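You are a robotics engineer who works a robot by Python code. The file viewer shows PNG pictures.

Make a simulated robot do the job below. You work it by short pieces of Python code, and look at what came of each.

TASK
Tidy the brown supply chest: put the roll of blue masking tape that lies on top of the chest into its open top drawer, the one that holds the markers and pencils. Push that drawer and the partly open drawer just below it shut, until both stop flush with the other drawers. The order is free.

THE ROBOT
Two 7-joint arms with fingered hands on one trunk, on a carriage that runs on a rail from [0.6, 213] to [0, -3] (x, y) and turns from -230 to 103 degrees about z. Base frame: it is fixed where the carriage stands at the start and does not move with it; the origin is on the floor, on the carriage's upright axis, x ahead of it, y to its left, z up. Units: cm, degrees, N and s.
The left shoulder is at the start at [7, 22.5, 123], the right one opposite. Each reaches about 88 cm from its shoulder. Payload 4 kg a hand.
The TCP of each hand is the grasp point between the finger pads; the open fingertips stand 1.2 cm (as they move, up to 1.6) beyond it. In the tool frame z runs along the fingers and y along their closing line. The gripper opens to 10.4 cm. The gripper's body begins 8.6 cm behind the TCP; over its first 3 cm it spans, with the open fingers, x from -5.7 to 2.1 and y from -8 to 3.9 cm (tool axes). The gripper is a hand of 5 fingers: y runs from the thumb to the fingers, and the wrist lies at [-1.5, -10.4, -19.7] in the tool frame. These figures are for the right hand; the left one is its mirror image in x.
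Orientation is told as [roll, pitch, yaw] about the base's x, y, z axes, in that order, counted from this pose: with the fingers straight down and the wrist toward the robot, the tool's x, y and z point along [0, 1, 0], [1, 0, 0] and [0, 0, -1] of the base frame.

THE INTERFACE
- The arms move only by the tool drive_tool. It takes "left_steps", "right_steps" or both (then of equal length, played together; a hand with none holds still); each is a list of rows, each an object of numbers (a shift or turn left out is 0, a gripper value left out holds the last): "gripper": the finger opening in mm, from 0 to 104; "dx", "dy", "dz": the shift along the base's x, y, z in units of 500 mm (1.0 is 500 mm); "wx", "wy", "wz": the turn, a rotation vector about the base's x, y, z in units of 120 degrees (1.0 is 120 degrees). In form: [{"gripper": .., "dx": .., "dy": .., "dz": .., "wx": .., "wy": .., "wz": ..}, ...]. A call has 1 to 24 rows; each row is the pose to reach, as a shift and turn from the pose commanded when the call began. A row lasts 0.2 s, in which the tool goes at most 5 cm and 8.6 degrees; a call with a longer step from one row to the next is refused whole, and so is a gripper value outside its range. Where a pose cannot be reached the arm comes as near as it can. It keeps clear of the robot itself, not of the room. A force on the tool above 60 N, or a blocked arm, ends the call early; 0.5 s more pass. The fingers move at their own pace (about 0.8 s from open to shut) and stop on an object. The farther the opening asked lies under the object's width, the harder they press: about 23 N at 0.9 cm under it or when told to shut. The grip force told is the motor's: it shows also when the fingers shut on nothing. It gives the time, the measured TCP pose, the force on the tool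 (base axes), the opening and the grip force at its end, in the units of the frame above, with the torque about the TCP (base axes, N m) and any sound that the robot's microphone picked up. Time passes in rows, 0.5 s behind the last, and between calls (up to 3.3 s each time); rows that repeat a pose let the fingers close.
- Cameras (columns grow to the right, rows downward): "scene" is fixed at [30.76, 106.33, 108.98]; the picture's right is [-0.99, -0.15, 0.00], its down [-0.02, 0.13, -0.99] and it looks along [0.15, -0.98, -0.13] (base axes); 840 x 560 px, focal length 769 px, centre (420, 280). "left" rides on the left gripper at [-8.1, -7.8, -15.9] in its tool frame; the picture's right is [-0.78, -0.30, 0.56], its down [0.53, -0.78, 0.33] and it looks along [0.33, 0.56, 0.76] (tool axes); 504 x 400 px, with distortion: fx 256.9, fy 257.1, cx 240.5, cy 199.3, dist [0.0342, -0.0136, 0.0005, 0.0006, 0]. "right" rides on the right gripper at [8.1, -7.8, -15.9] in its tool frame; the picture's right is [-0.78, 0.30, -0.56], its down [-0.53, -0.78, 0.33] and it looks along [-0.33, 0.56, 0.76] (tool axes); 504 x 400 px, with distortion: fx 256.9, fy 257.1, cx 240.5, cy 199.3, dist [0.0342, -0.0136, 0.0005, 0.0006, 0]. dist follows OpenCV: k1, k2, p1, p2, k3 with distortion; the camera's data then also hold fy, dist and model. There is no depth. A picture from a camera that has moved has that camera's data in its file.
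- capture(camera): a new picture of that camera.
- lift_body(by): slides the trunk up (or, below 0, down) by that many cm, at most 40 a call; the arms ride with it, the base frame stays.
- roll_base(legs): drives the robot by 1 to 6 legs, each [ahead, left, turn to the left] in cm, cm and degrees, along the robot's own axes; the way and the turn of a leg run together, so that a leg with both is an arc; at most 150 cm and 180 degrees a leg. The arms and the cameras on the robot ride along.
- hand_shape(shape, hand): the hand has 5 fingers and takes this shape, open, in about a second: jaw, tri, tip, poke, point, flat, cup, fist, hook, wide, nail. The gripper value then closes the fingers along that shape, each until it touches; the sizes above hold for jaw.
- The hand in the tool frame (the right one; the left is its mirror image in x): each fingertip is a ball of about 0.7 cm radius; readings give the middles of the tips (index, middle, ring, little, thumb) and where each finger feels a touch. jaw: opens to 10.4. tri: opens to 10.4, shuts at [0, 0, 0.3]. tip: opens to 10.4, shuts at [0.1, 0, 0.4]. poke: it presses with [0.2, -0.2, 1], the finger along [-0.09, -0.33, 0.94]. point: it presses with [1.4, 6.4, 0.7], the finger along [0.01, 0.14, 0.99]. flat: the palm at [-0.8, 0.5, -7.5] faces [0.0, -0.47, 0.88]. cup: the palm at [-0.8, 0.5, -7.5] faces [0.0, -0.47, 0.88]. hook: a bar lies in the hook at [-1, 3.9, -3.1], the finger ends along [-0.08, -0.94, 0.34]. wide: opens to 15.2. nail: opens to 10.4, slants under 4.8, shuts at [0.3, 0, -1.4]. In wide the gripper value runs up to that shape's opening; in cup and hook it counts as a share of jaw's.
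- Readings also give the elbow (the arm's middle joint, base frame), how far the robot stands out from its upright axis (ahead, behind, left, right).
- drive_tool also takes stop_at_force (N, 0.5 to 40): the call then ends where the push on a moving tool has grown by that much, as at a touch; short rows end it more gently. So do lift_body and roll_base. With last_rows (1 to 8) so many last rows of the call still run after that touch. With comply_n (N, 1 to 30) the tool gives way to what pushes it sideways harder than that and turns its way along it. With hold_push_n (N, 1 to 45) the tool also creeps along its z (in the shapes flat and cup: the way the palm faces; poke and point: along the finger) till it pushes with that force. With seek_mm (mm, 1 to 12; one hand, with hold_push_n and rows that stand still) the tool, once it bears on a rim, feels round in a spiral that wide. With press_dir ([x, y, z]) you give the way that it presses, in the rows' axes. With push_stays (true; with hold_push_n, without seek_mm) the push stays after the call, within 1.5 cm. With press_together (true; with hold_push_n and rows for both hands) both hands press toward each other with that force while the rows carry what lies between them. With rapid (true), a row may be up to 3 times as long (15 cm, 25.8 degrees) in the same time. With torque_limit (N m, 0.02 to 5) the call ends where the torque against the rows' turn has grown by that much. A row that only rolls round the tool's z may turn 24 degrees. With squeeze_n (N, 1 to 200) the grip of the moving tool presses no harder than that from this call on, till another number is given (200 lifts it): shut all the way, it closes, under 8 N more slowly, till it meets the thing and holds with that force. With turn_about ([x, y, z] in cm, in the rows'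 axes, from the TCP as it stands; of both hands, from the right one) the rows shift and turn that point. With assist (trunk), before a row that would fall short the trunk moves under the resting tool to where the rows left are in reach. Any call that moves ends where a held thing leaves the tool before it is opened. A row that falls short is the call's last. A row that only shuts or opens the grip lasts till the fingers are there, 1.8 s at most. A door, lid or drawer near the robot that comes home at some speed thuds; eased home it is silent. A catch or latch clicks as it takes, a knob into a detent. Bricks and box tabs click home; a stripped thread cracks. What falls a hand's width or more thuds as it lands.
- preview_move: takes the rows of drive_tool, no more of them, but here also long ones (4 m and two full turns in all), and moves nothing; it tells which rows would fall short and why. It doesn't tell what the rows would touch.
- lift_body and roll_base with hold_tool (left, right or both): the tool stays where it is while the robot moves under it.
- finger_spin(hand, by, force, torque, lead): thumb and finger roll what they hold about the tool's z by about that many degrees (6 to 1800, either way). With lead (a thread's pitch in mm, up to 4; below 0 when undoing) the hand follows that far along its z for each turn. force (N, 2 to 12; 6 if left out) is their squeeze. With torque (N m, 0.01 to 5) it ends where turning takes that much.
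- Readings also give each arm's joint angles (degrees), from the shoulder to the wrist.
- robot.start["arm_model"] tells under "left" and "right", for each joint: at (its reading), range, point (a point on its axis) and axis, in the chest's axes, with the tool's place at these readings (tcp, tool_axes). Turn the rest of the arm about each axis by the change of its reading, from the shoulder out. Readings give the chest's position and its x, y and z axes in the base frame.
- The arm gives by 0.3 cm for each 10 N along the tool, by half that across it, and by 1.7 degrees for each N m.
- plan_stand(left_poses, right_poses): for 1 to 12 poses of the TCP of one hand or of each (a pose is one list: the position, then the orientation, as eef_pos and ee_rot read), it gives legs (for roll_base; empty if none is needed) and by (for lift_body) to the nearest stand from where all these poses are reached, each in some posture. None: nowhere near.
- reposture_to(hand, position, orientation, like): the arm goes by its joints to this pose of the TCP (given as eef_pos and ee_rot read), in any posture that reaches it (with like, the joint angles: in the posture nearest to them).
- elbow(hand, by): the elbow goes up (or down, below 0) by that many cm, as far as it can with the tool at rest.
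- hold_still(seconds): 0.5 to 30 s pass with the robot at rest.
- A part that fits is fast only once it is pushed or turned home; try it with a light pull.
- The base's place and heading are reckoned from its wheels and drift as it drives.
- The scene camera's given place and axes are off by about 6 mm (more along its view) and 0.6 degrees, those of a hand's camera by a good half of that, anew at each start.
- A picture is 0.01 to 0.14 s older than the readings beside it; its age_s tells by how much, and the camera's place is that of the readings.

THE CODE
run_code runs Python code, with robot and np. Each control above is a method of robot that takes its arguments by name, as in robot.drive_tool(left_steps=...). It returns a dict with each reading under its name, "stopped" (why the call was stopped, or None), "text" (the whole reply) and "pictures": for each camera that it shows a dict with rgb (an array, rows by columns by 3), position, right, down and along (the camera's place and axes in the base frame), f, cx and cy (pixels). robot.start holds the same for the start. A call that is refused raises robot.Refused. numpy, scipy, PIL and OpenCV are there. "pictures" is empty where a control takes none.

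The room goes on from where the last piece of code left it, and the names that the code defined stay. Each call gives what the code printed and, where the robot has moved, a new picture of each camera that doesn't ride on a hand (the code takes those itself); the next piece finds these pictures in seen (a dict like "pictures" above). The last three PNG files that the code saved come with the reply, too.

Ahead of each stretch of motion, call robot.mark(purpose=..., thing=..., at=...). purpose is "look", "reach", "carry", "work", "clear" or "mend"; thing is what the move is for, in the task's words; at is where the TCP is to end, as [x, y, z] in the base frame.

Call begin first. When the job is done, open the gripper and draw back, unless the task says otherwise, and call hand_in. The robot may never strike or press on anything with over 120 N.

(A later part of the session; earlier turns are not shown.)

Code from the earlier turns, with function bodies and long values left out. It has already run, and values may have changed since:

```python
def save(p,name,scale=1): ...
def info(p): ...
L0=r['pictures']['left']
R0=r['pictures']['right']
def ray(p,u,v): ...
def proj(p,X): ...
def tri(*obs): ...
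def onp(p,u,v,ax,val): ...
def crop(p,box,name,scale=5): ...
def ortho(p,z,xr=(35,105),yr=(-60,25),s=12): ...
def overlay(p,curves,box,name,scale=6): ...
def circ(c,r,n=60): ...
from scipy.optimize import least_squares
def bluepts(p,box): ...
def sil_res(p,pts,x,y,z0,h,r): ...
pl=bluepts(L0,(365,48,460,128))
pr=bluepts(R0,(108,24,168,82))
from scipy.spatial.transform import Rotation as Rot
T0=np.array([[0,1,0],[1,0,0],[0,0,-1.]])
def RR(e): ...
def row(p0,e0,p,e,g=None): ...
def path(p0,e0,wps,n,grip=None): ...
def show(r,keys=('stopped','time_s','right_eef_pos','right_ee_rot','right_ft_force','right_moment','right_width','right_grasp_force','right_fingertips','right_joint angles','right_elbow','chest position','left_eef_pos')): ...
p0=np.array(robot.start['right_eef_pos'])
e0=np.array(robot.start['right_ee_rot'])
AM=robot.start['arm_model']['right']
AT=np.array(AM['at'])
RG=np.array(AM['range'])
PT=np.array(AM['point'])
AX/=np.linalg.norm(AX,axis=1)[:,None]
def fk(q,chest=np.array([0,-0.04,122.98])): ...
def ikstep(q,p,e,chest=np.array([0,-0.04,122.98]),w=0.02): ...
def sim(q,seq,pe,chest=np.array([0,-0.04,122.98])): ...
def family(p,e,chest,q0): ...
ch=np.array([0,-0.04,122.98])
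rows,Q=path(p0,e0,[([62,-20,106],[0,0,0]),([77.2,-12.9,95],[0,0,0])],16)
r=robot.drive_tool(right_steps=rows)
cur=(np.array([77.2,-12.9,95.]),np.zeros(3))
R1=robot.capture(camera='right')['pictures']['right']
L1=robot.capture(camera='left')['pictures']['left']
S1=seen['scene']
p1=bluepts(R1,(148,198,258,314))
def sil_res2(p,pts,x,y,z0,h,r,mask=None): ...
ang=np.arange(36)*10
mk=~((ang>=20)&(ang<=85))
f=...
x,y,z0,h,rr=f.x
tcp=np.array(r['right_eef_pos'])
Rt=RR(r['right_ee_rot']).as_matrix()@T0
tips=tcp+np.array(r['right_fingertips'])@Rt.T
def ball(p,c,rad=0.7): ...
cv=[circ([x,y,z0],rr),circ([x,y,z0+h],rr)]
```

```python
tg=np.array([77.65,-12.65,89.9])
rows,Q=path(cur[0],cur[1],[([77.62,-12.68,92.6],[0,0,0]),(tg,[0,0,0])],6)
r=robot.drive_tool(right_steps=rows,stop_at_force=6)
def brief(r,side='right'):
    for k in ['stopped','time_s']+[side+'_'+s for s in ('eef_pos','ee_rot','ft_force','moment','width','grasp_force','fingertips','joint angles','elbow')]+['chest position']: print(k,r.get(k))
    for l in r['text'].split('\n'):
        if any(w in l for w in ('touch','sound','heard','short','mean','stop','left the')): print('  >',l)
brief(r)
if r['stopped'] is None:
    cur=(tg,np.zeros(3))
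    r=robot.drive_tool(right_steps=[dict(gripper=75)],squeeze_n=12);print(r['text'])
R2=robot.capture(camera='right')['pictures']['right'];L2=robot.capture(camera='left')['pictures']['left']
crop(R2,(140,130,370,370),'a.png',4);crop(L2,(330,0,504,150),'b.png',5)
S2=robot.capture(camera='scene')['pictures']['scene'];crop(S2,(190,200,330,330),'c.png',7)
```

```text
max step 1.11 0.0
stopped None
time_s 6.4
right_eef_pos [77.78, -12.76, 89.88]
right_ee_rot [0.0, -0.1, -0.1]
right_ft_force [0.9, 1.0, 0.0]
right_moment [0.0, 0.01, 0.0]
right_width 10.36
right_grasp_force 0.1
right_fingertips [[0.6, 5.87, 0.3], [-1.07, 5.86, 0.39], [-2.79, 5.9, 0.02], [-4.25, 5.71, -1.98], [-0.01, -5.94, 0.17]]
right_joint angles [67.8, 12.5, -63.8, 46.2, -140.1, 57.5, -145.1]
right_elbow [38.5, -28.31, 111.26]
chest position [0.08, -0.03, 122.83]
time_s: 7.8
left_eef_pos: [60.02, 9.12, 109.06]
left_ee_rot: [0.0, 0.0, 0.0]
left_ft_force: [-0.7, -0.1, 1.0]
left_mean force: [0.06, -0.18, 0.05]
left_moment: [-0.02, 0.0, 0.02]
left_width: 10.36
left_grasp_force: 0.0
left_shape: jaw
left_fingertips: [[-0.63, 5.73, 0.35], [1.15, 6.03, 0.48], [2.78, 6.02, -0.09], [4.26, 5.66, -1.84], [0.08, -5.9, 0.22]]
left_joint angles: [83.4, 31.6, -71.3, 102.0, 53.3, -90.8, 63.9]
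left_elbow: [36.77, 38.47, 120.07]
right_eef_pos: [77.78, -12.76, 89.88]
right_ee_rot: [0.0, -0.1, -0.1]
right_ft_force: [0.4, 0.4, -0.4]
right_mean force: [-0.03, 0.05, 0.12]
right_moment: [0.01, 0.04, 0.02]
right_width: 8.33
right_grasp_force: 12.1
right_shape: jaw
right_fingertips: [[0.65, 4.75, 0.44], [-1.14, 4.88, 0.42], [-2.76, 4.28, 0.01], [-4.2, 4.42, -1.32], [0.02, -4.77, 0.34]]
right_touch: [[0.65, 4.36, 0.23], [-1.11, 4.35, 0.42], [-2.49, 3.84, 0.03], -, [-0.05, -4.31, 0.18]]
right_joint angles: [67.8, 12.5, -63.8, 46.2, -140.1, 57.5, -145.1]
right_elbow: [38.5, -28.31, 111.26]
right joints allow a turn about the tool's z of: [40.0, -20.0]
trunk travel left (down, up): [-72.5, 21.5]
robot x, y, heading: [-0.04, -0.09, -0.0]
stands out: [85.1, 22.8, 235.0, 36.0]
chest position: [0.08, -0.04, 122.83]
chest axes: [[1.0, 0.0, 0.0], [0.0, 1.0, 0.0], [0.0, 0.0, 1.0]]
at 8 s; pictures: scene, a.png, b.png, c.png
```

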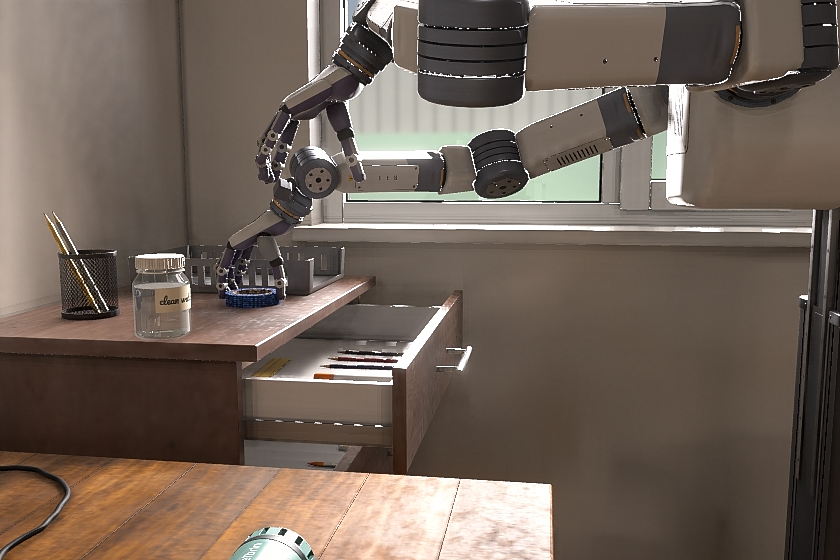

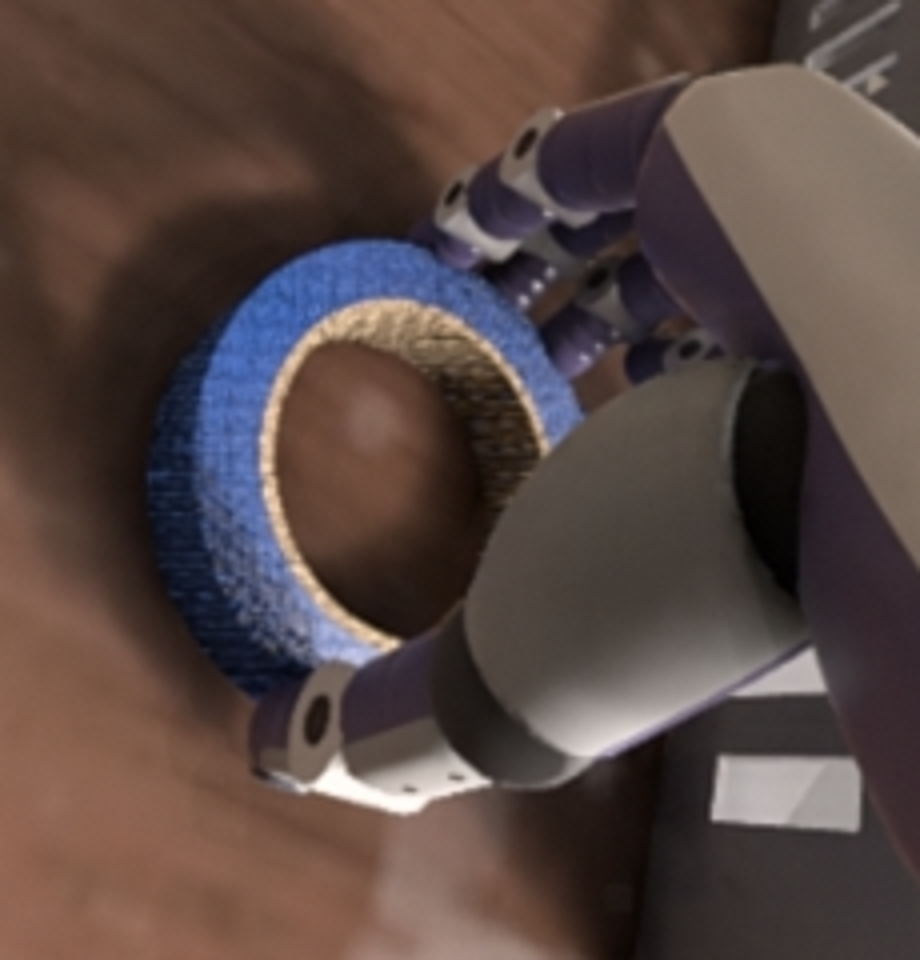

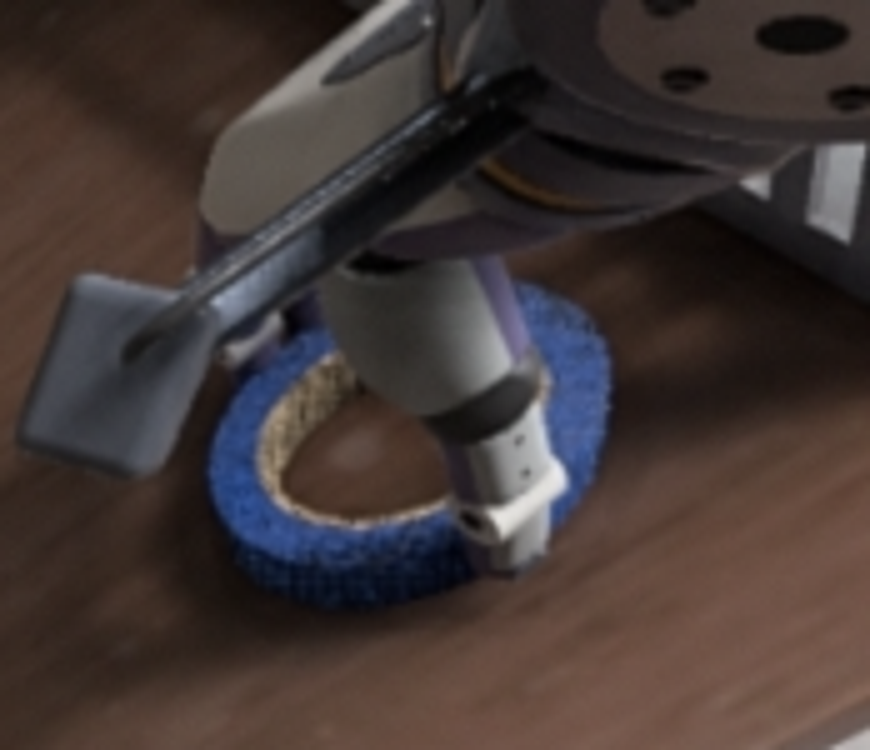

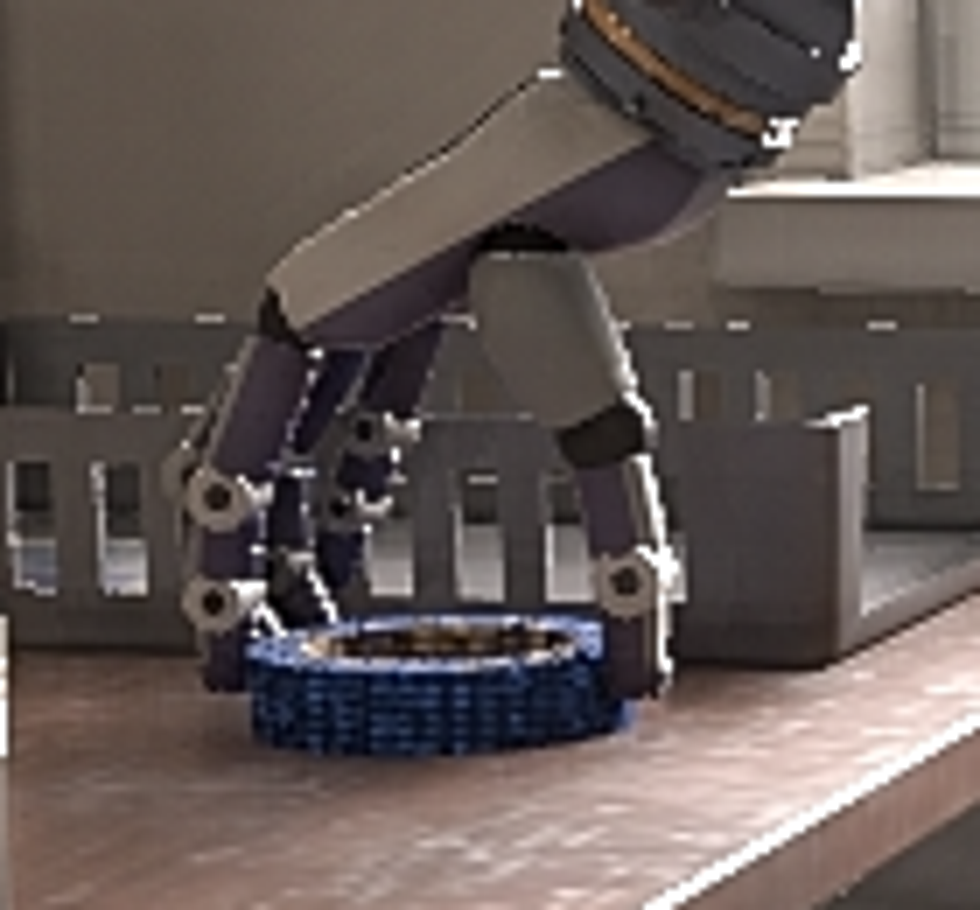

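```python
robot.mark(purpose="carry",thing="roll of blue masking tape",at=[57.2,-39.5,77.3])
r=robot.lift_body(by=10);brief(r);print(r.get('right_touch'))
pc=np.array(r['right_eef_pos']);ec=np.array(r['right_ee_rot'])
rows,Q=path(pc,ec,[([64,-24,99],[0,0,0]),([57.2,-39.2,91.5],[0,0,0])],14)
print(Q[:,:3].round(1))
pv=robot.preview_move(right_steps=rows+[row(pc,ec,[57.2,-39.5,77],[0,0,0])]);print(pv['text'])
q=np.array(r['right_joint angles']);chs=np.array(r['chest position'])
for c in list(Q[1:])+[np.array([57.2,-39.5,z,0,0,0]) for z in (87,82,77)]:
    q,er=ikstep(q,c[:3],c[3:],chs);print(q.round(0),fk(q,chs)[2][3].round(0),round(er,2))
R3=robot.capture(camera='right')['pictures']['right'];save(R3,'a.png',2)
```

```text
stopped None
time_s 9.6
right_eef_pos [77.79, -12.74, 99.77]
right_ee_rot [0.0, 0.0, -0.1]
right_ft_force [0.7, 0.2, -0.4]
right_moment [0.03, 0.01, 0.0]
right_width 8.34
right_grasp_force 12.3
right_fingertips [[0.65, 4.75, 0.44], [-1.16, 4.78, 0.33], [-2.76, 4.28, 0.01], [-4.2, 4.42, -1.32], [0.02, -4.77, 0.34]]
right_joint angles [68.5, 12.7, -65.8, 46.0, -138.6, 56.9, -144.4]
right_elbow [38.39, -28.67, 121.44]
chest position [0.14, 0.02, 133.02]
  > right_touch: [[0.65, 4.42, 0.19], [-1.14, 4.28, 0.4], [-2.51, 3.8, 0.03], -, [-0.05, -4.28, 0.19]]
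[[0.65, 4.42, 0.19], [-1.14, 4.28, 0.4], [-2.51, 3.8, 0.03], None, [-0.05, -4.28, 0.19]]
max step 3.64 0.03
[[ 77.8 -12.7  99.8]
 [ 77.3 -13.   99.8]
 [ 75.9 -13.8  99.8]
 [ 73.7 -15.2  99.7]
 [ 70.7 -17.3  99.6]
 [ 68.1 -19.4  99.4]
 [ 65.8 -21.8  99.2]
 [ 63.9 -24.2  99. ]
 [ 62.2 -26.7  98.4]
 [ 60.7 -29.4  97.3]
 [ 59.3 -32.2  95.8]
 [ 58.2 -35.2  94. ]
 [ 57.6 -37.4  92.7]
 [ 57.3 -38.7  91.8]
 [ 57.2 -39.2  91.5]]
every row is in reach
right fingertips at the last pose, as now bent (base frame): [[61.9, -38.8, 76.8], [61.9, -40.5, 76.8], [61.4, -42.2, 77.2], [61.5, -43.6, 78.5], [52.3, -39.4, 76.9]]
[  68.   14.  -66.   49. -139.   58. -143.] [ 38. -29. 121.] 0.01
[  66.   18.  -66.   55. -140.   59. -141.] [ 38. -31. 121.] 0.02
[  64.   23.  -66.   64. -141.   62. -138.] [ 36. -34. 120.] 0.02
[  62.   29.  -66.   74. -141.   64. -135.] [ 34. -38. 119.] 0.02
[  59.   35.  -65.   82. -141.   65. -133.] [ 32. -41. 119.] 0.02
[  57.   41.  -65.   88. -141.   65. -133.] [ 30. -43. 119.] 0.01
[  55.   45.  -64.   92. -140.   63. -132.] [ 28. -45. 119.] 0.01
[  53.   50.  -64.   95. -139.   61. -133.] [ 26. -47. 120.] 0.01
[  51.   54.  -64.   97. -139.   58. -133.] [ 24. -49. 120.] 0.01
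[  48.   58.  -64.   97. -138.   53. -134.] [ 22. -51. 121.] 0.01
[  45.   62.  -64.   96. -137.   48. -136.] [ 20. -52. 121.] 0.01
[  44.   63.  -65.   94. -136.   44. -138.] [ 19. -52. 121.] 0.01
[  43.   64.  -65.   93. -135.   42. -139.] [ 19. -52. 122.] 0.01
[  43.   65.  -65.   92. -134.   41. -140.] [ 19. -52. 122.] 0.0
[  40.   61.  -66.   86. -137.   36. -139.] [ 19. -51. 120.] 0.01
[  37.   56.  -67.   78. -140.   30. -139.] [ 20. -50. 117.] 0.01
[  35.   51.  -68.   69. -142.   24. -140.] [ 21. -48. 115.] 0.02
at 10 s; pictures: scene, a.png
```

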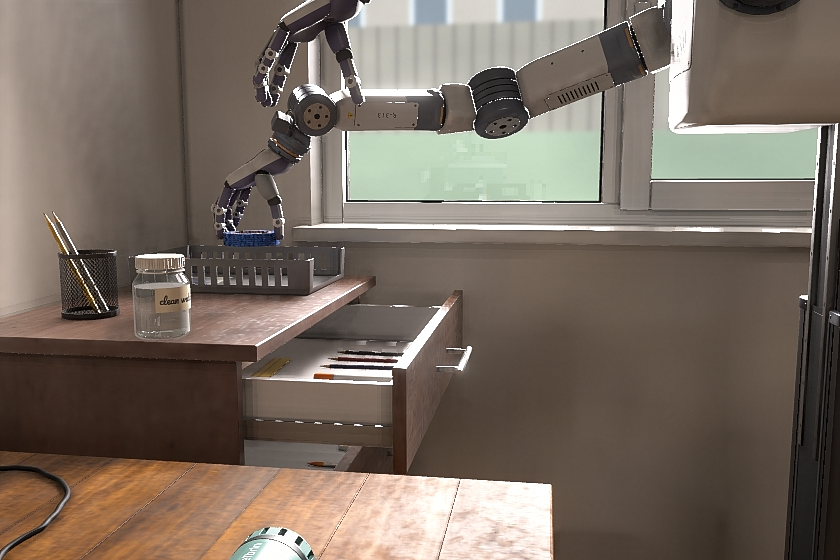

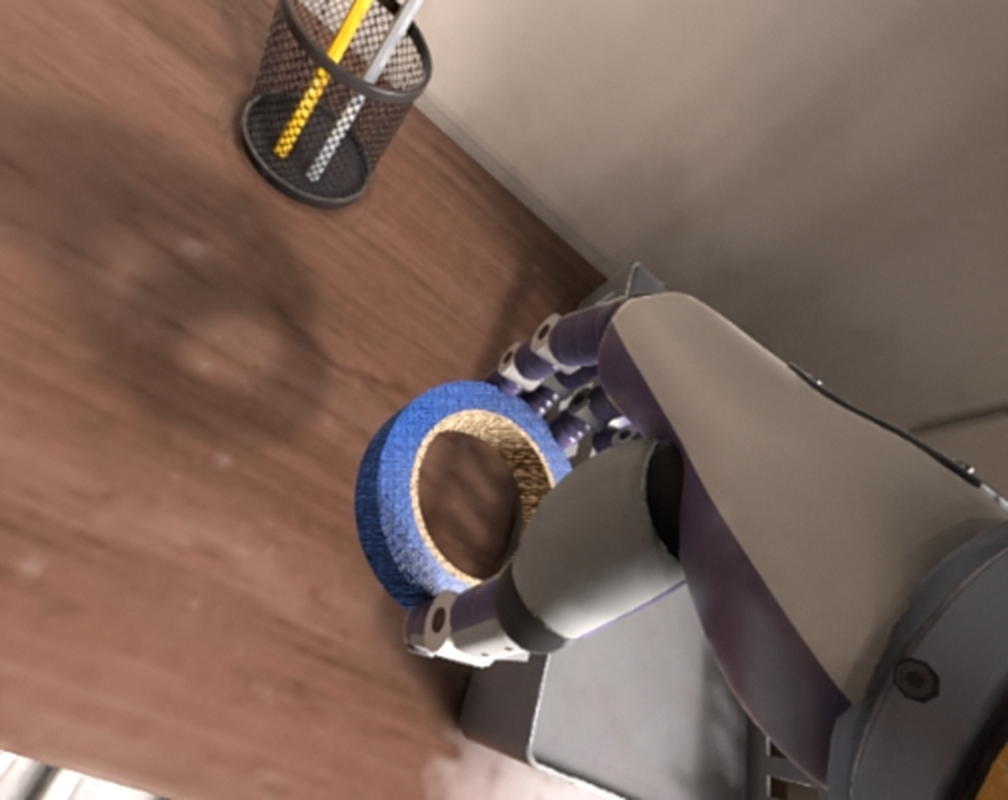

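```python
r=robot.drive_tool(right_steps=rows);brief(r)
R4=robot.capture(camera='right')['pictures']['right'];save(R4,'a.png',2)
S4=robot.capture(camera='scene')['pictures']['scene'];crop(S4,(320,170,490,400),'b.png',5)
ortho(R4,75.9,xr=(45,75),yr=(-55,-15),s=25).save('c.png')
```

```text
stopped None
time_s 12.8
right_eef_pos [56.99, -39.12, 91.74]
right_ee_rot [0.1, -0.1, -0.1]
right_ft_force [0.1, -0.3, -1.1]
right_moment [0.0, 0.03, 0.0]
right_width 8.34
right_grasp_force 12.1
right_fingertips [[0.65, 4.75, 0.44], [-1.16, 4.78, 0.33], [-2.68, 4.28, -0.03], [-4.2, 4.42, -1.32], [0.02, -4.77, 0.34]]
right_joint angles [42.5, 64.7, -64.8, 92.3, -134.2, 40.9, -139.7]
right_elbow [18.55, -52.57, 122.11]
chest position [0.07, 0.04, 133.14]
  > right_touch: [[0.55, 4.42, 0.3], [-1.19, 4.38, 0.42], [-2.38, 3.82, -0.01], -, [-0.01, -4.29, 0.22]]
at 13 s; pictures: scene, a.png, b.png, c.png
```

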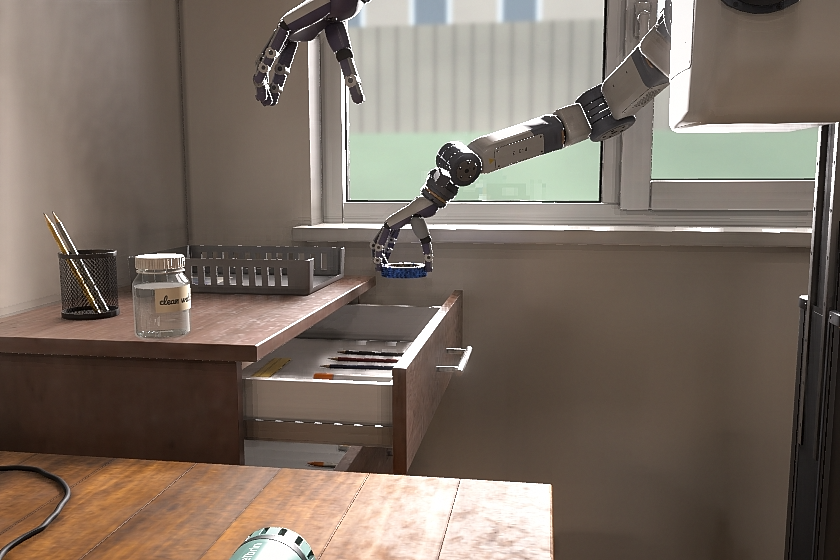

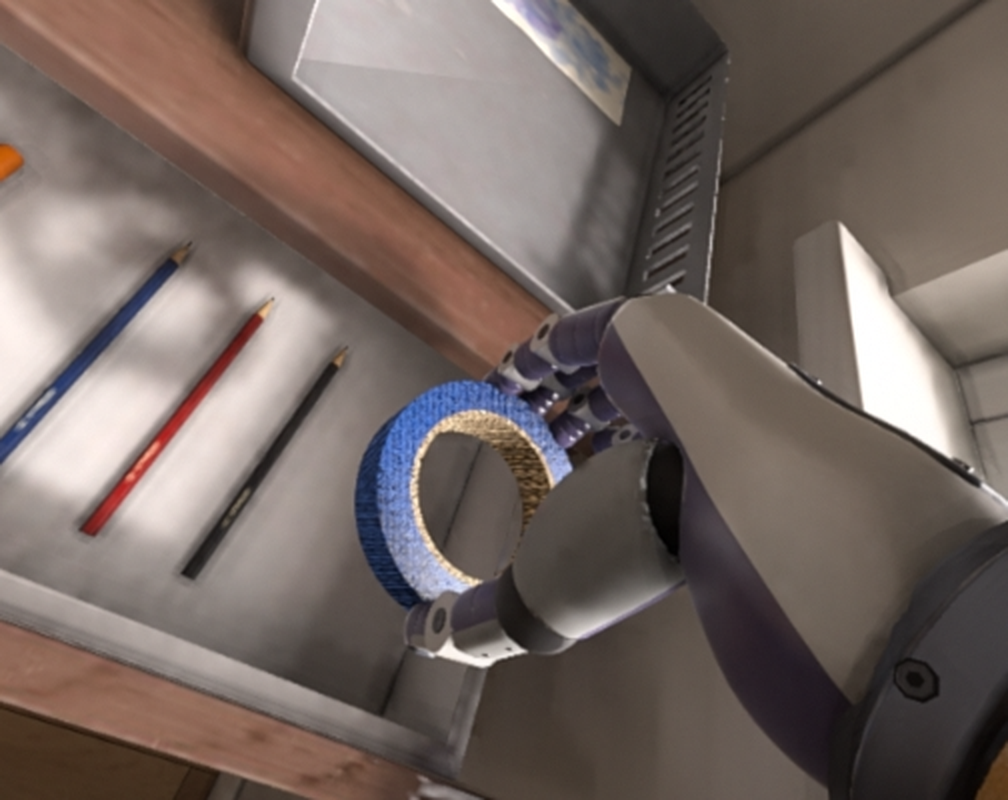

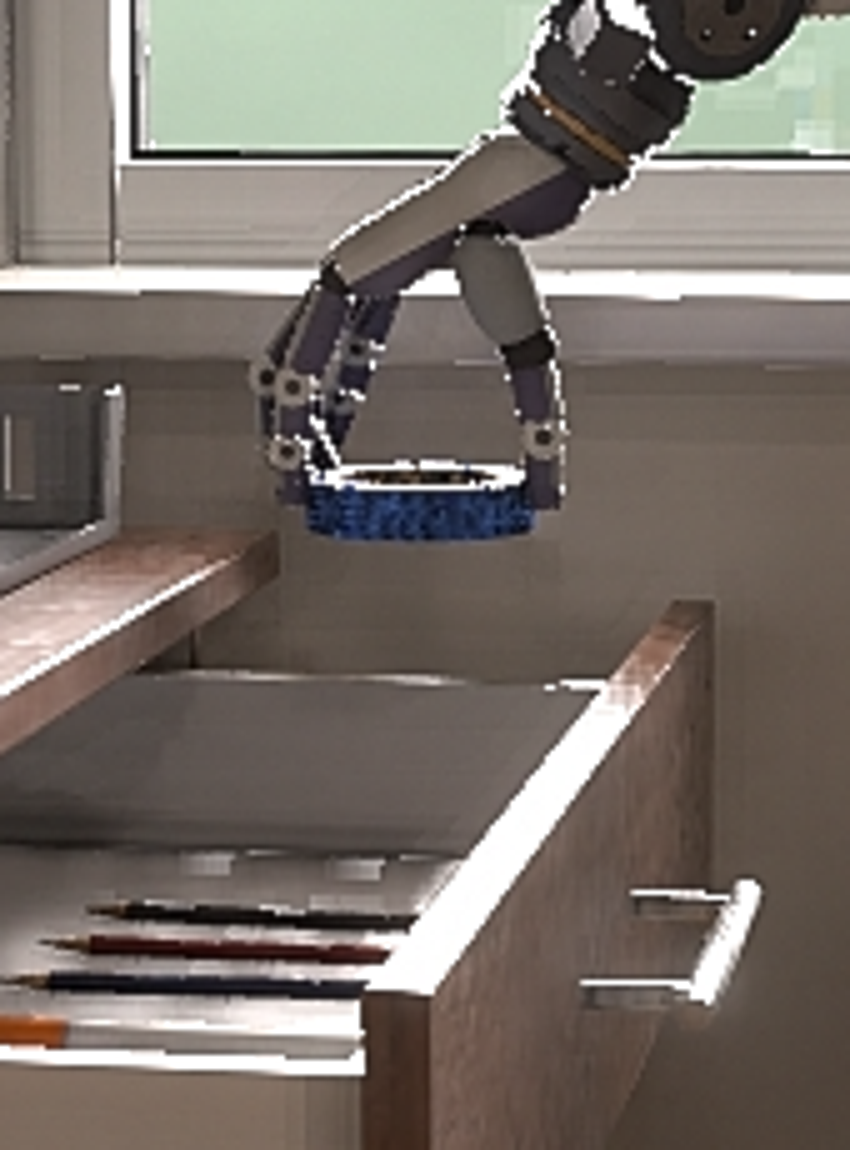

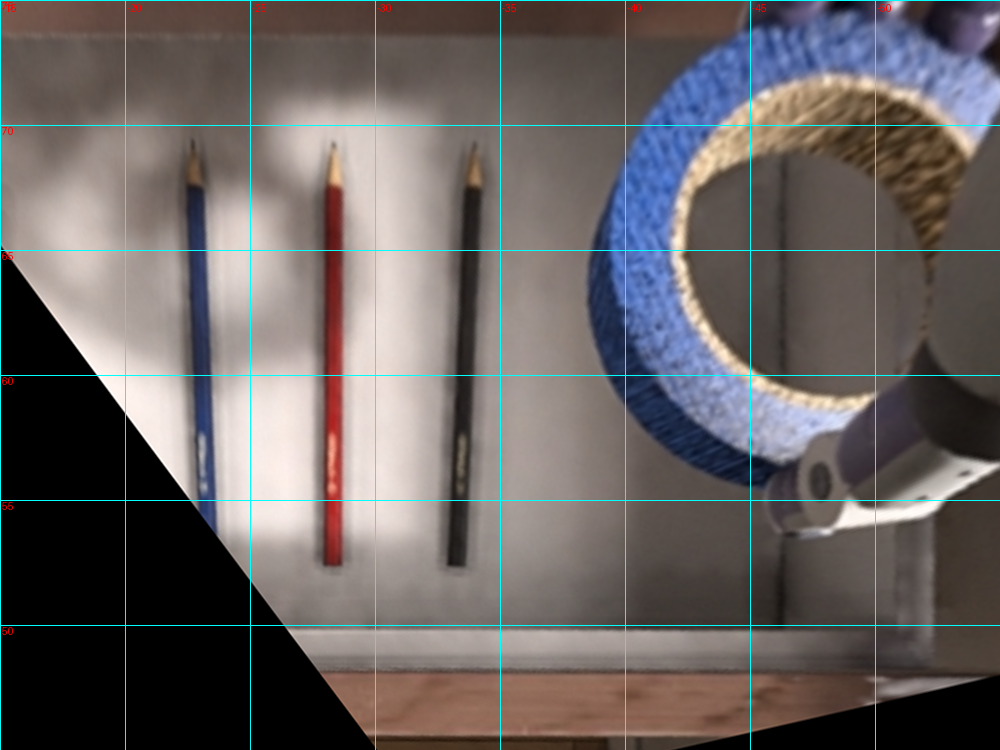

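```python
print([tri((R0,*a),(R4,*b)) for a,b in [((143.3,140.5),(96,121)),((164,154.5),(136.5,149)),((182.8,167.5),(173.5,173))]])
pc=np.array([57.05,-39.15,91.65]);ec=np.zeros(3)
pc=np.array(r['right_eef_pos'])
rows,Q=path(pc,ec,[([57.2,-39.2,88],[0,0,0]),([57.3,-39.25,78.8],[0,0,0])],9)
r=robot.drive_tool(right_steps=rows);brief(r)
if r['stopped'] is None and abs(r['right_ft_force'][2])<3:
    rows=[dict(dz=-d/50) for d in (0.4,0.8,1.1,1.4,1.65,1.9,2.15,2.4)]
    r=robot.drive_tool(right_steps=rows,stop_at_force=2.5);brief(r)
R5=robot.capture(camera='right')['pictures']['right'];save(R5,'a.png',2)
S5=robot.capture(camera='scene')['pictures']['scene'];crop(S5,(320,230,490,400),'b.png',6)
```

```text
[(array([ 69.8 , -22.62,  75.22]), [0.06, 0.06]), (array([ 68.96, -28.43,  76.33]), [0.01, 0.01]), (array([ 70.38, -34.2 ,  74.17]), [0.03, 0.03])]
max step 1.91 0.0
stopped None
time_s 15.0
right_eef_pos [57.47, -39.16, 78.8]
right_ee_rot [0.0, -0.1, -0.1]
right_ft_force [-0.7, 0.9, -0.3]
right_moment [-0.02, 0.0, -0.01]
right_width 8.34
right_grasp_force 11.8
right_fingertips [[0.65, 4.75, 0.44], [-1.16, 4.78, 0.33], [-2.68, 4.28, -0.03], [-4.2, 4.42, -1.32], [0.02, -4.77, 0.34]]
right_joint angles [35.8, 52.1, -67.6, 71.6, -141.2, 26.7, -139.8]
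right_elbow [20.69, -48.23, 115.49]
chest position [0.07, 0.05, 133.15]
  > right_touch: [[0.65, 4.46, 0.29], [-1.08, 4.31, 0.44], [-2.39, 3.76, 0.01], -, [-0.03, -4.42, 0.24]]
stopped stopped in row 8 (right hand): the force on the tool changed by as much as was asked; the commanded pose now lies on the row's line, as far along as the tool got
time_s 17.2
right_eef_pos [57.56, -39.34, 76.88]
right_ee_rot [0.0, -0.1, -0.1]
right_ft_force [0.5, 0.5, 0.0]
right_moment [0.0, 0.02, 0.0]
right_width 8.29
right_grasp_force 11.8
right_fingertips [[0.65, 4.75, 0.44], [-1.16, 4.78, 0.33], [-2.68, 4.28, -0.03], [-4.2, 4.42, -1.32], [0.02, -4.77, 0.34]]
right_joint angles [35.5, 49.7, -68.2, 67.4, -141.2, 24.4, -140.6]
right_elbow [21.39, -47.04, 114.34]
chest position [0.08, 0.05, 133.14]
  > right_touch: [[0.59, 4.4, 0.24], [-1.05, 4.33, 0.42], [-2.37, 3.86, 0.01], -, [-0.02, -4.26, 0.15]]
  > stopped in row 8 (right hand): the force on the tool changed by as much as was asked; the commanded pose now lies on the row's line, as far along as the tool got
at 17 s; pictures: scene, a.png, b.png
```

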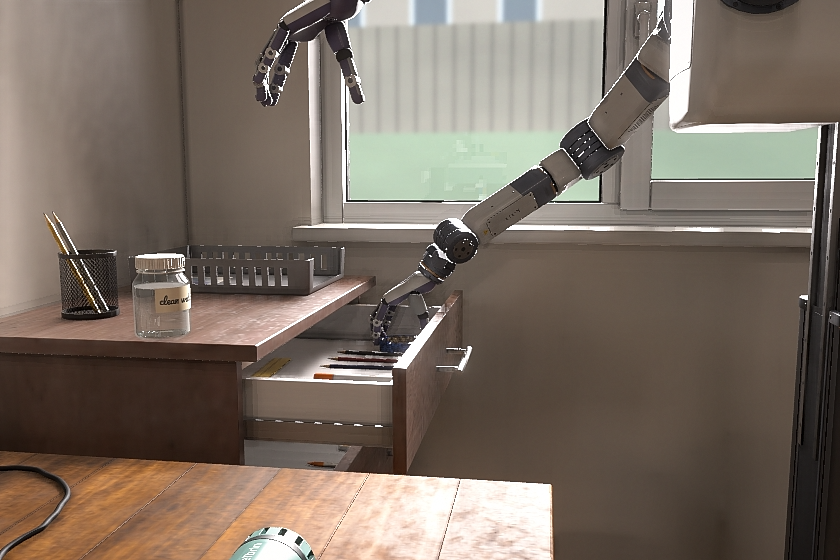

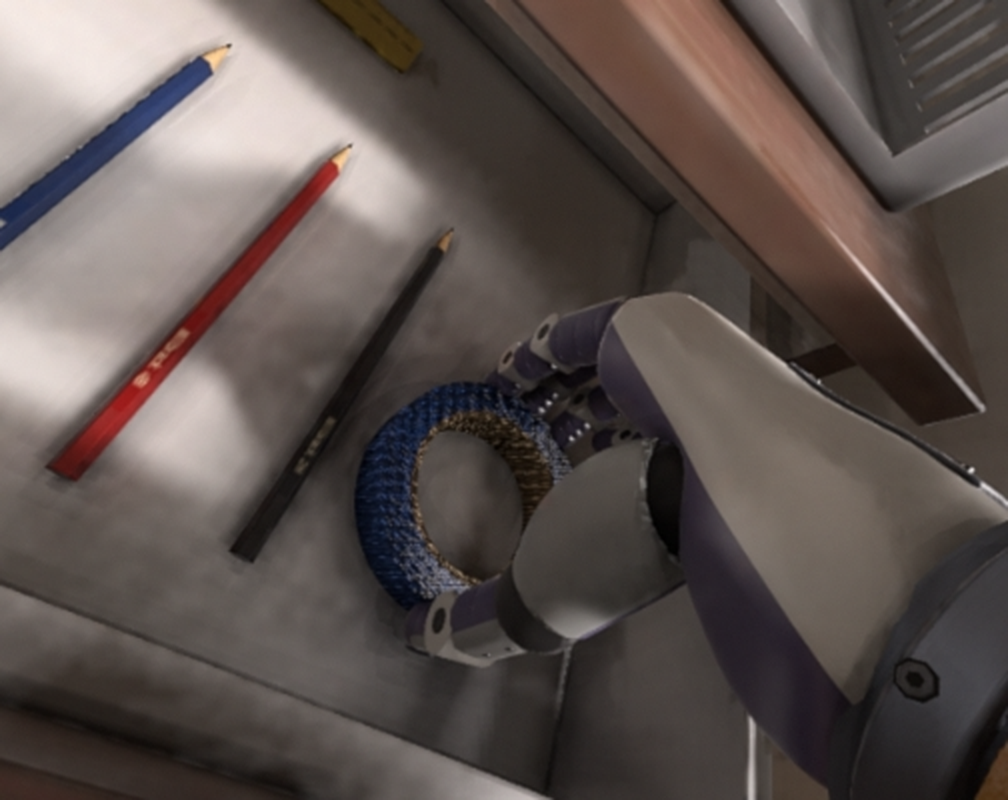

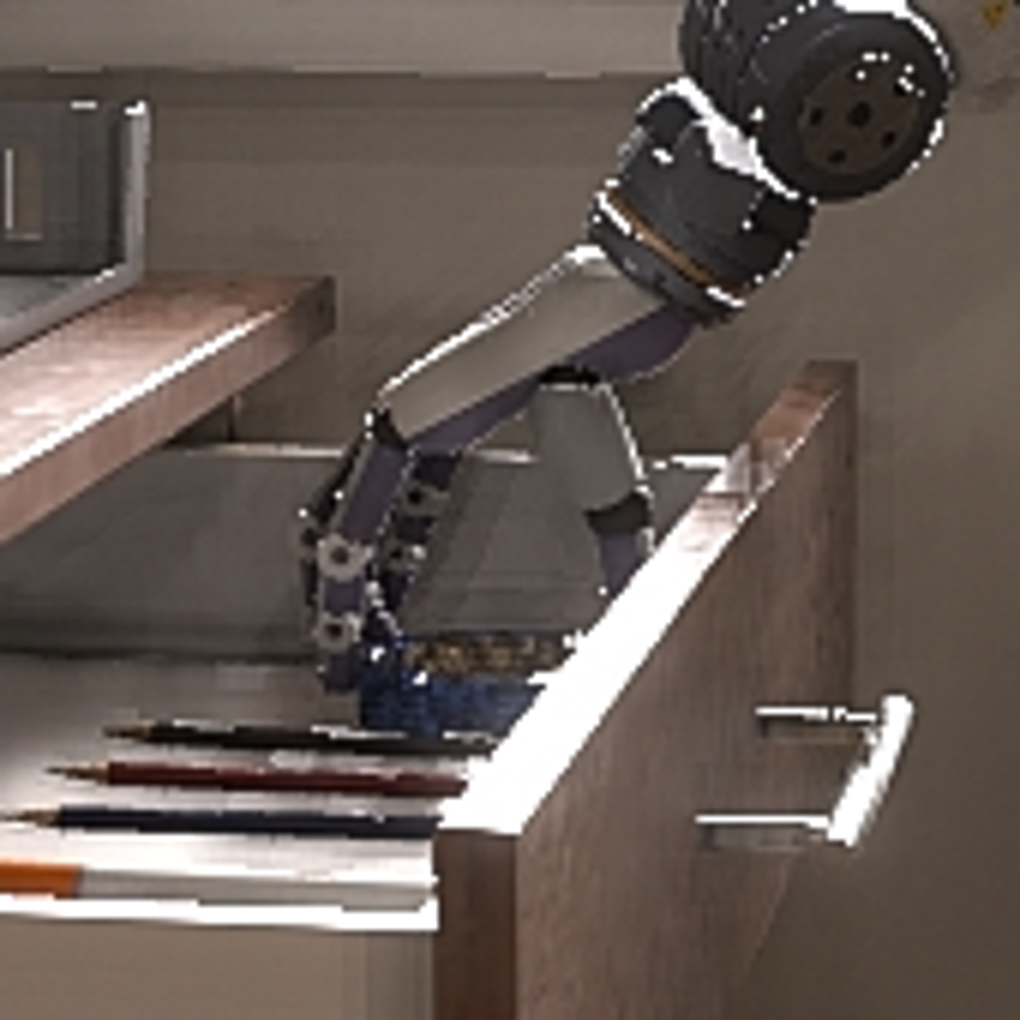

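```python
qn=np.array(r['right_joint angles']);chs=np.array(r['chest position']);pn=np.array(r['right_eef_pos'])
from scipy.spatial.transform import Slerp
def orient(az,el,rho):
    R=Rot.from_euler('z',az,degrees=True)*Rot.from_euler('y',-(90-el),degrees=True)*Rot.from_euler('z',-rho,degrees=True)
    return R.as_euler('xyz',degrees=True)
def simq(q,pe,seq,n=5):
    out=[]
    for p,e,ch in seq:
        sl=Slerp([0,1],Rot.concatenate([RR(pe[1]),RR(e)]))
        for t in np.linspace(0,1,n+1)[1:]:
            c=pe[2]+t*(ch-pe[2])
            q,er=ikstep(q,np.array(pe[0])+t*(np.array(p)-pe[0]),sl(t).as_euler('xyz',degrees=True),c)
            out.append((q.copy(),er,fk(q,c)[2]))
        pe=(np.array(p,float),e,ch)
    return out
def silld(pts):
    d=99
    for a,b in ((pts[1],pts[3]),(pts[3],pts[5])):
        for t in np.linspace(0,1,6):
            x=a+t*(b-a); dy=max(0,x[1]+54.2); dz=max(0,x[2]-98.5,95.5-x[2]); d=min(d,np.hypot(dy,dz))
    return d
lo=chs-[0,0,13]
for az,el,rho in [(0,45,0),(0,45,30),(0,35,30),(0,35,60),(0,25,45),(0,25,70),(15,35,45),(15,25,70),(-15,35,0),(-15,35,30),(0,15,90),(15,15,90)]:
    e=orient(az,el,rho)
    o=simq(qn,(pn,np.zeros(3),chs),[([57.3,-39.3,91],np.zeros(3),chs),([42,-35,92],0.5*e,chs),([42,-32,80],e,chs),([64.5,-32,80],e,chs),([51,-32,80],e,chs),([51,-32,67],e,lo),([64.5,-32,67],e,lo)])
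    m=[np.minimum(a[0]-RG[:,0],RG[:,1]-a[0]).min() for a in o]
    print((az,el,rho),e.round(0),'rot',round(np.degrees(RR(e).magnitude())),'margin',round(min(m)),'err',round(max(a[1] for a in o),2),'sill',round(min(silld(a[2]) for a in o),1),[o[i][0].round(0).astype(int).tolist() for i in (14,19,34)])
```

```text
(0, 45, 0) [  0. -45.   0.] rot 45 margin 1 err 2.66 sill 12.6 [[-28, 23, -2, 88, -163, -22, -171], [12, 20, -15, 55, -163, -18, -171], [12, 20, -15, 55, -163, -18, -171]]
(0, 45, 30) [ 27. -38. -39.] rot 54 margin 1 err 2.21 sill 12.6 [[-27, -3, 13, 92, -163, -13, -171], [10, 3, 10, 57, -163, -12, -171], [10, 3, 10, 57, -163, -12, -171]]
(0, 35, 30) [ 36. -45. -45.] rot 62 margin 1 err 0.33 sill 12.6 [[-25, 0, 10, 84, -163, -30, -166], [12, 2, 9, 50, -163, -28, -171], [12, 2, 9, 50, -163, -28, -171]]
(0, 35, 60) [ 51. -24. -72.] rot 80 margin 1 err 0.44 sill 12.6 [[-22, -18, 23, 90, -161, -16, -158], [17, -15, 35, 56, -163, -18, -170], [17, -15, 35, 56, -163, -18, -171]]
(0, 25, 45) [ 57. -40. -67.] rot 78 margin 1 err 0.29 sill 12.6 [[-22, -6, 13, 77, -163, -39, -154], [16, -2, 15, 39, -163, -41, -160], [16, -2, 15, 38, -163, -41, -160]]
(0, 25, 70) [ 64. -18. -81.] rot 93 margin 1 err 0.37 sill 12.6 [[-20, -18, 23, 85, -160, -25, -145], [17, -13, 32, 48, -160, -28, -157], [17, -12, 32, 48, -160, -28, -157]]
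(15, 35, 45) [ 45. -35. -45.] rot 62 margin 1 err 0.31 sill 12.6 [[-27, 8, 6, 86, -163, -24, -149], [10, 8, 2, 53, -163, -20, -152], [10, 8, 2, 53, -163, -20, -152]]
(15, 25, 70) [ 64. -18. -66.] rot 83 margin 1 err 0.3 sill 12.6 [[-25, -3, 13, 85, -162, -22, -133], [12, -1, 15, 52, -163, -20, -140], [12, -1, 15, 52, -163, -20, -140]]
(-15, 35, 0) [  0. -55. -15.] rot 57 margin 1 err 9.45 sill 12.6 [[-25, 12, 4, 78, -163, -37, -171], [33, 9, -11, 3, -163, -59, -171], [33, 9, -11, 3, -163, -59, -171]]
(-15, 35, 30) [ 36. -45. -60.] rot 70 margin 1 err 4.45 sill 12.6 [[-22, -12, 18, 82, -163, -33, -171], [21, -2, 18, 31, -163, -45, -171], [21, -2, 18, 30, -163, -45, -171]]
(0, 15, 90) [ 75.   0. -90.] rot 112 margin 1 err 0.32 sill 12.6 [[-18, -22, 26, 84, -159, -23, -127], [20, -14, 36, 46, -159, -29, -140], [20, -14, 36, 46, -158, -29, -140]]
(15, 15, 90) [ 75.  -0. -75.] rot 102 margin 1 err 0.21 sill 12.6 [[-24, -6, 15, 85, -161, -19, -116], [13, -5, 21, 51, -163, -18, -124], [13, -5, 21, 51, -163, -18, -124]]
at 17 s; pictures: none, as the robot has not moved
```

```python
for az,el,rho in [(25,45,30),(25,45,60),(30,35,45),(30,35,70),(30,20,60),(35,20,90),(20,55,30),(40,30,70)]:
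    e=orient(az,el,rho)
    o=simq(qn,(pn,np.zeros(3),chs),[([57.3,-39.3,91],np.zeros(3),chs),([42,-35,92],0.5*e,chs),([42,-32,80],e,chs),([64.5,-32,80],e,chs),([51,-32,80],e,chs),([51,-32,67],e,lo),([64.5,-32,67],e,lo)])
    m=[np.minimum(a[0]-RG[:,0],RG[:,1]-a[0]).min() for a in o]
    print((az,el,rho),e.round(0),'rot',round(np.degrees(RR(e).magnitude())),'margin',round(min(m)),'err',round(max(a[1] for a in o),2),'sill',round(min(silld(a[2]) for a in o),1),[o[i][0].round(0).astype(int).tolist() for i in (14,19,34)])
def setarm(s):
    global AM,AT,RG,PT,AX
    AM=robot.start['arm_model'][s];AT=np.array(AM['at']);RG=np.array(AM['range']);PT=np.array(AM['point']);AX=np.array(AM['axis']);AX/=np.linalg.norm(AX,axis=1)[:,None]
setarm('left');ql=np.array(r['left_joint angles']);pl0=np.array(r['left_eef_pos']);print(pl0,ql)
for az,el,rho in [(0,45,0),(0,35,0),(-10,35,0),(-15,35,-15)]:
    e=orient(az,el,rho)
    o=simq(ql,(pl0,np.zeros(3),chs),[([44,3,98],0.6*e,chs),([42,0,80],e,chs),([64.5,0,80],e,chs),([51,0,80],e,chs),([51,0,67],e,lo),([64.5,0,67],e,lo)])
    m=[np.minimum(a[0]-RG[:,0],RG[:,1]-a[0]).min() for a in o]
    print('L',(az,el,rho),e.round(0),'margin',round(min(m)),'err',round(max(a[1] for a in o),2),[(o[i][0].round(0).astype(int).tolist(),o[i][2][3].round(0).tolist()) for i in (9,14,29)])
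setarm('right')
```

```text
(25, 45, 30) [ 27. -38. -14.] rot 45 margin 1 err 0.32 sill 12.6 [[-27, 28, -5, 87, -163, -21, -151], [14, 27, -24, 53, -163, -18, -143], [15, 27, -24, 53, -163, -18, -143]]
(25, 45, 60) [ 41. -21. -43.] rot 56 margin 1 err 0.29 sill 12.6 [[-28, 8, 9, 96, -163, 0, -144], [9, 7, 7, 64, -163, 4, -150], [9, 7, 7, 64, -163, 4, -150]]
(30, 35, 45) [ 45. -35. -30.] rot 57 margin 1 err 0.28 sill 12.6 [[-26, 25, -5, 82, -163, -29, -138], [15, 23, -21, 46, -163, -27, -132], [15, 23, -21, 46, -163, -27, -132]]
(30, 35, 70) [ 53. -16. -48.] rot 67 margin 1 err 0.22 sill 12.6 [[-28, 13, 6, 91, -163, -9, -128], [9, 13, -1, 59, -163, -5, -130], [9, 13, -1, 59, -163, -5, -130]]
(30, 20, 60) [ 67. -28. -49.] rot 75 margin 1 err 0.25 sill 12.6 [[-23, 18, -3, 73, -163, -40, -123], [18, 16, -15, 33, -163, -41, -119], [18, 16, -15, 33, -163, -41, -119]]
(35, 20, 90) [ 70.   0. -55.] rot 87 margin 1 err 0.32 sill 12.6 [[-27, 16, 2, 86, -162, -15, -102], [11, 16, -8, 53, -163, -11, -100], [11, 16, -8, 53, -163, -11, -100]]
(20, 55, 30) [ 19. -30. -15.] rot 36 margin 1 err 0.33 sill 12.6 [[-29, 21, 1, 96, -163, -1, -158], [11, 22, -13, 63, -160, 2, -157], [11, 22, -14, 63, -160, 2, -157]]
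(40, 30, 70) [ 58. -17. -40.] rot 66 margin 1 err 0.25 sill 12.6 [[-26, 26, -4, 84, -163, -21, -116], [15, 25, -23, 49, -163, -19, -109], [15, 25, -23, 49, -163, -19, -109]]
[ 60.17   9.09 119.08] [ 83.2  31.6 -71.3 102.   53.1 -90.7  63.9]
L (0, 45, 0) [  0. -45.   0.] margin 14 err 0.04 [([36, 10, -119, 81, -44, -98, 125], [26.0, 27.0, 105.0]), ([46, 0, -113, 45, -36, -65, 134], [31.0, 21.0, 109.0]), ([46, 0, -113, 45, -36, -65, 134], [31.0, 21.0, 96.0])]
L (0, 35, 0) [  0. -55.   0.] margin 12 err 0.09 [([33, 7, -122, 71, -51, -102, 129], [25.0, 25.0, 104.0]), ([41, -6, -116, 29, -45, -69, 145], [29.0, 17.0, 107.0]), ([41, -6, -116, 29, -45, -69, 146], [29.0, 17.0, 94.0])]
L (-10, 35, 0) [  0. -55. -10.] margin 16 err 0.07 [([33, 13, -120, 75, -61, -93, 130], [25.0, 29.0, 105.0]), ([43, 0, -115, 35, -56, -64, 150], [30.0, 21.0, 108.0]), ([43, 0, -115, 35, -56, -64, 150], [30.0, 21.0, 95.0])]
L (-15, 35, -15) [-20. -52.  10.] margin 13 err 0.07 [([30, 13, -116, 74, -61, -93, 140], [23.0, 29.0, 104.0]), ([41, -1, -111, 34, -56, -64, 159], [29.0, 20.0, 107.0]), ([41, -1, -111, 34, -56, -64, 159], [29.0, 20.0, 94.0])]
at 17 s; pictures: none, as the robot has not moved
```

```python
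robot.mark(purpose="clear",thing="roll of blue masking tape",at=[51,-30,104])
pc=np.array(r['right_eef_pos']);ec=np.zeros(3)
rows,Q=path(pc,ec,[([57.2,-39.25,81],[0,0,0]),([57.0,-39.2,90],[0,0,0]),([51,-30,104],[0,0,0])],14,grip=lambda t:97 if t<0.5 else 104)
rows=[dict(gripper=97)]*2+rows
print(Q[:,:3].round(1).tolist())
o=simq(qn,(pn,np.zeros(3),chs),[([57,-39.2,90],np.zeros(3),chs),([51,-30,104],np.zeros(3),chs)]);print(o[-1][0].round(0),o[-1][2][3].round(0))
r=robot.drive_tool(right_steps=rows);brief(r)
R6=robot.capture(camera='right')['pictures']['right'];save(R6,'a.png',2)
```

```text
max step 3.28 0.0
[[57.6, -39.3, 76.9], [57.5, -39.3, 77.3], [57.4, -39.3, 78.5], [57.2, -39.3, 80.6], [57.1, -39.2, 83.6], [57.1, -39.2, 86.6], [57.0, -39.2, 89.5], [56.8, -39.0, 92.1], [56.2, -38.2, 94.6], [55.4, -36.9, 97.0], [54.3, -35.1, 99.3], [52.9, -33.1, 101.4], [51.9, -31.4, 102.9], [51.2, -30.4, 103.7], [51.0, -30.0, 104.0]]
[  48.   70.  -60.  121. -136.   65. -125.] [ 18. -54. 125.]
stopped None
time_s 21.4
right_eef_pos [50.83, -29.83, 104.06]
right_ee_rot [0.0, -0.1, -0.1]
right_ft_force [0.8, 0.0, -0.4]
right_moment [0.04, 0.0, 0.02]
right_width 9.65
right_grasp_force 0.0
right_fingertips [[0.6, 5.88, 0.32], [-1.09, 5.9, 0.41], [-2.84, 6.05, 0.01], [-4.36, 5.61, -1.93], [-0.02, -6.06, 0.25]]
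right_joint angles [48.4, 69.8, -59.8, 121.4, -135.9, 65.3, -125.0]
right_elbow [17.77, -53.79, 124.68]
chest position [0.07, 0.06, 133.15]
at 22 s; pictures: scene, a.png
```

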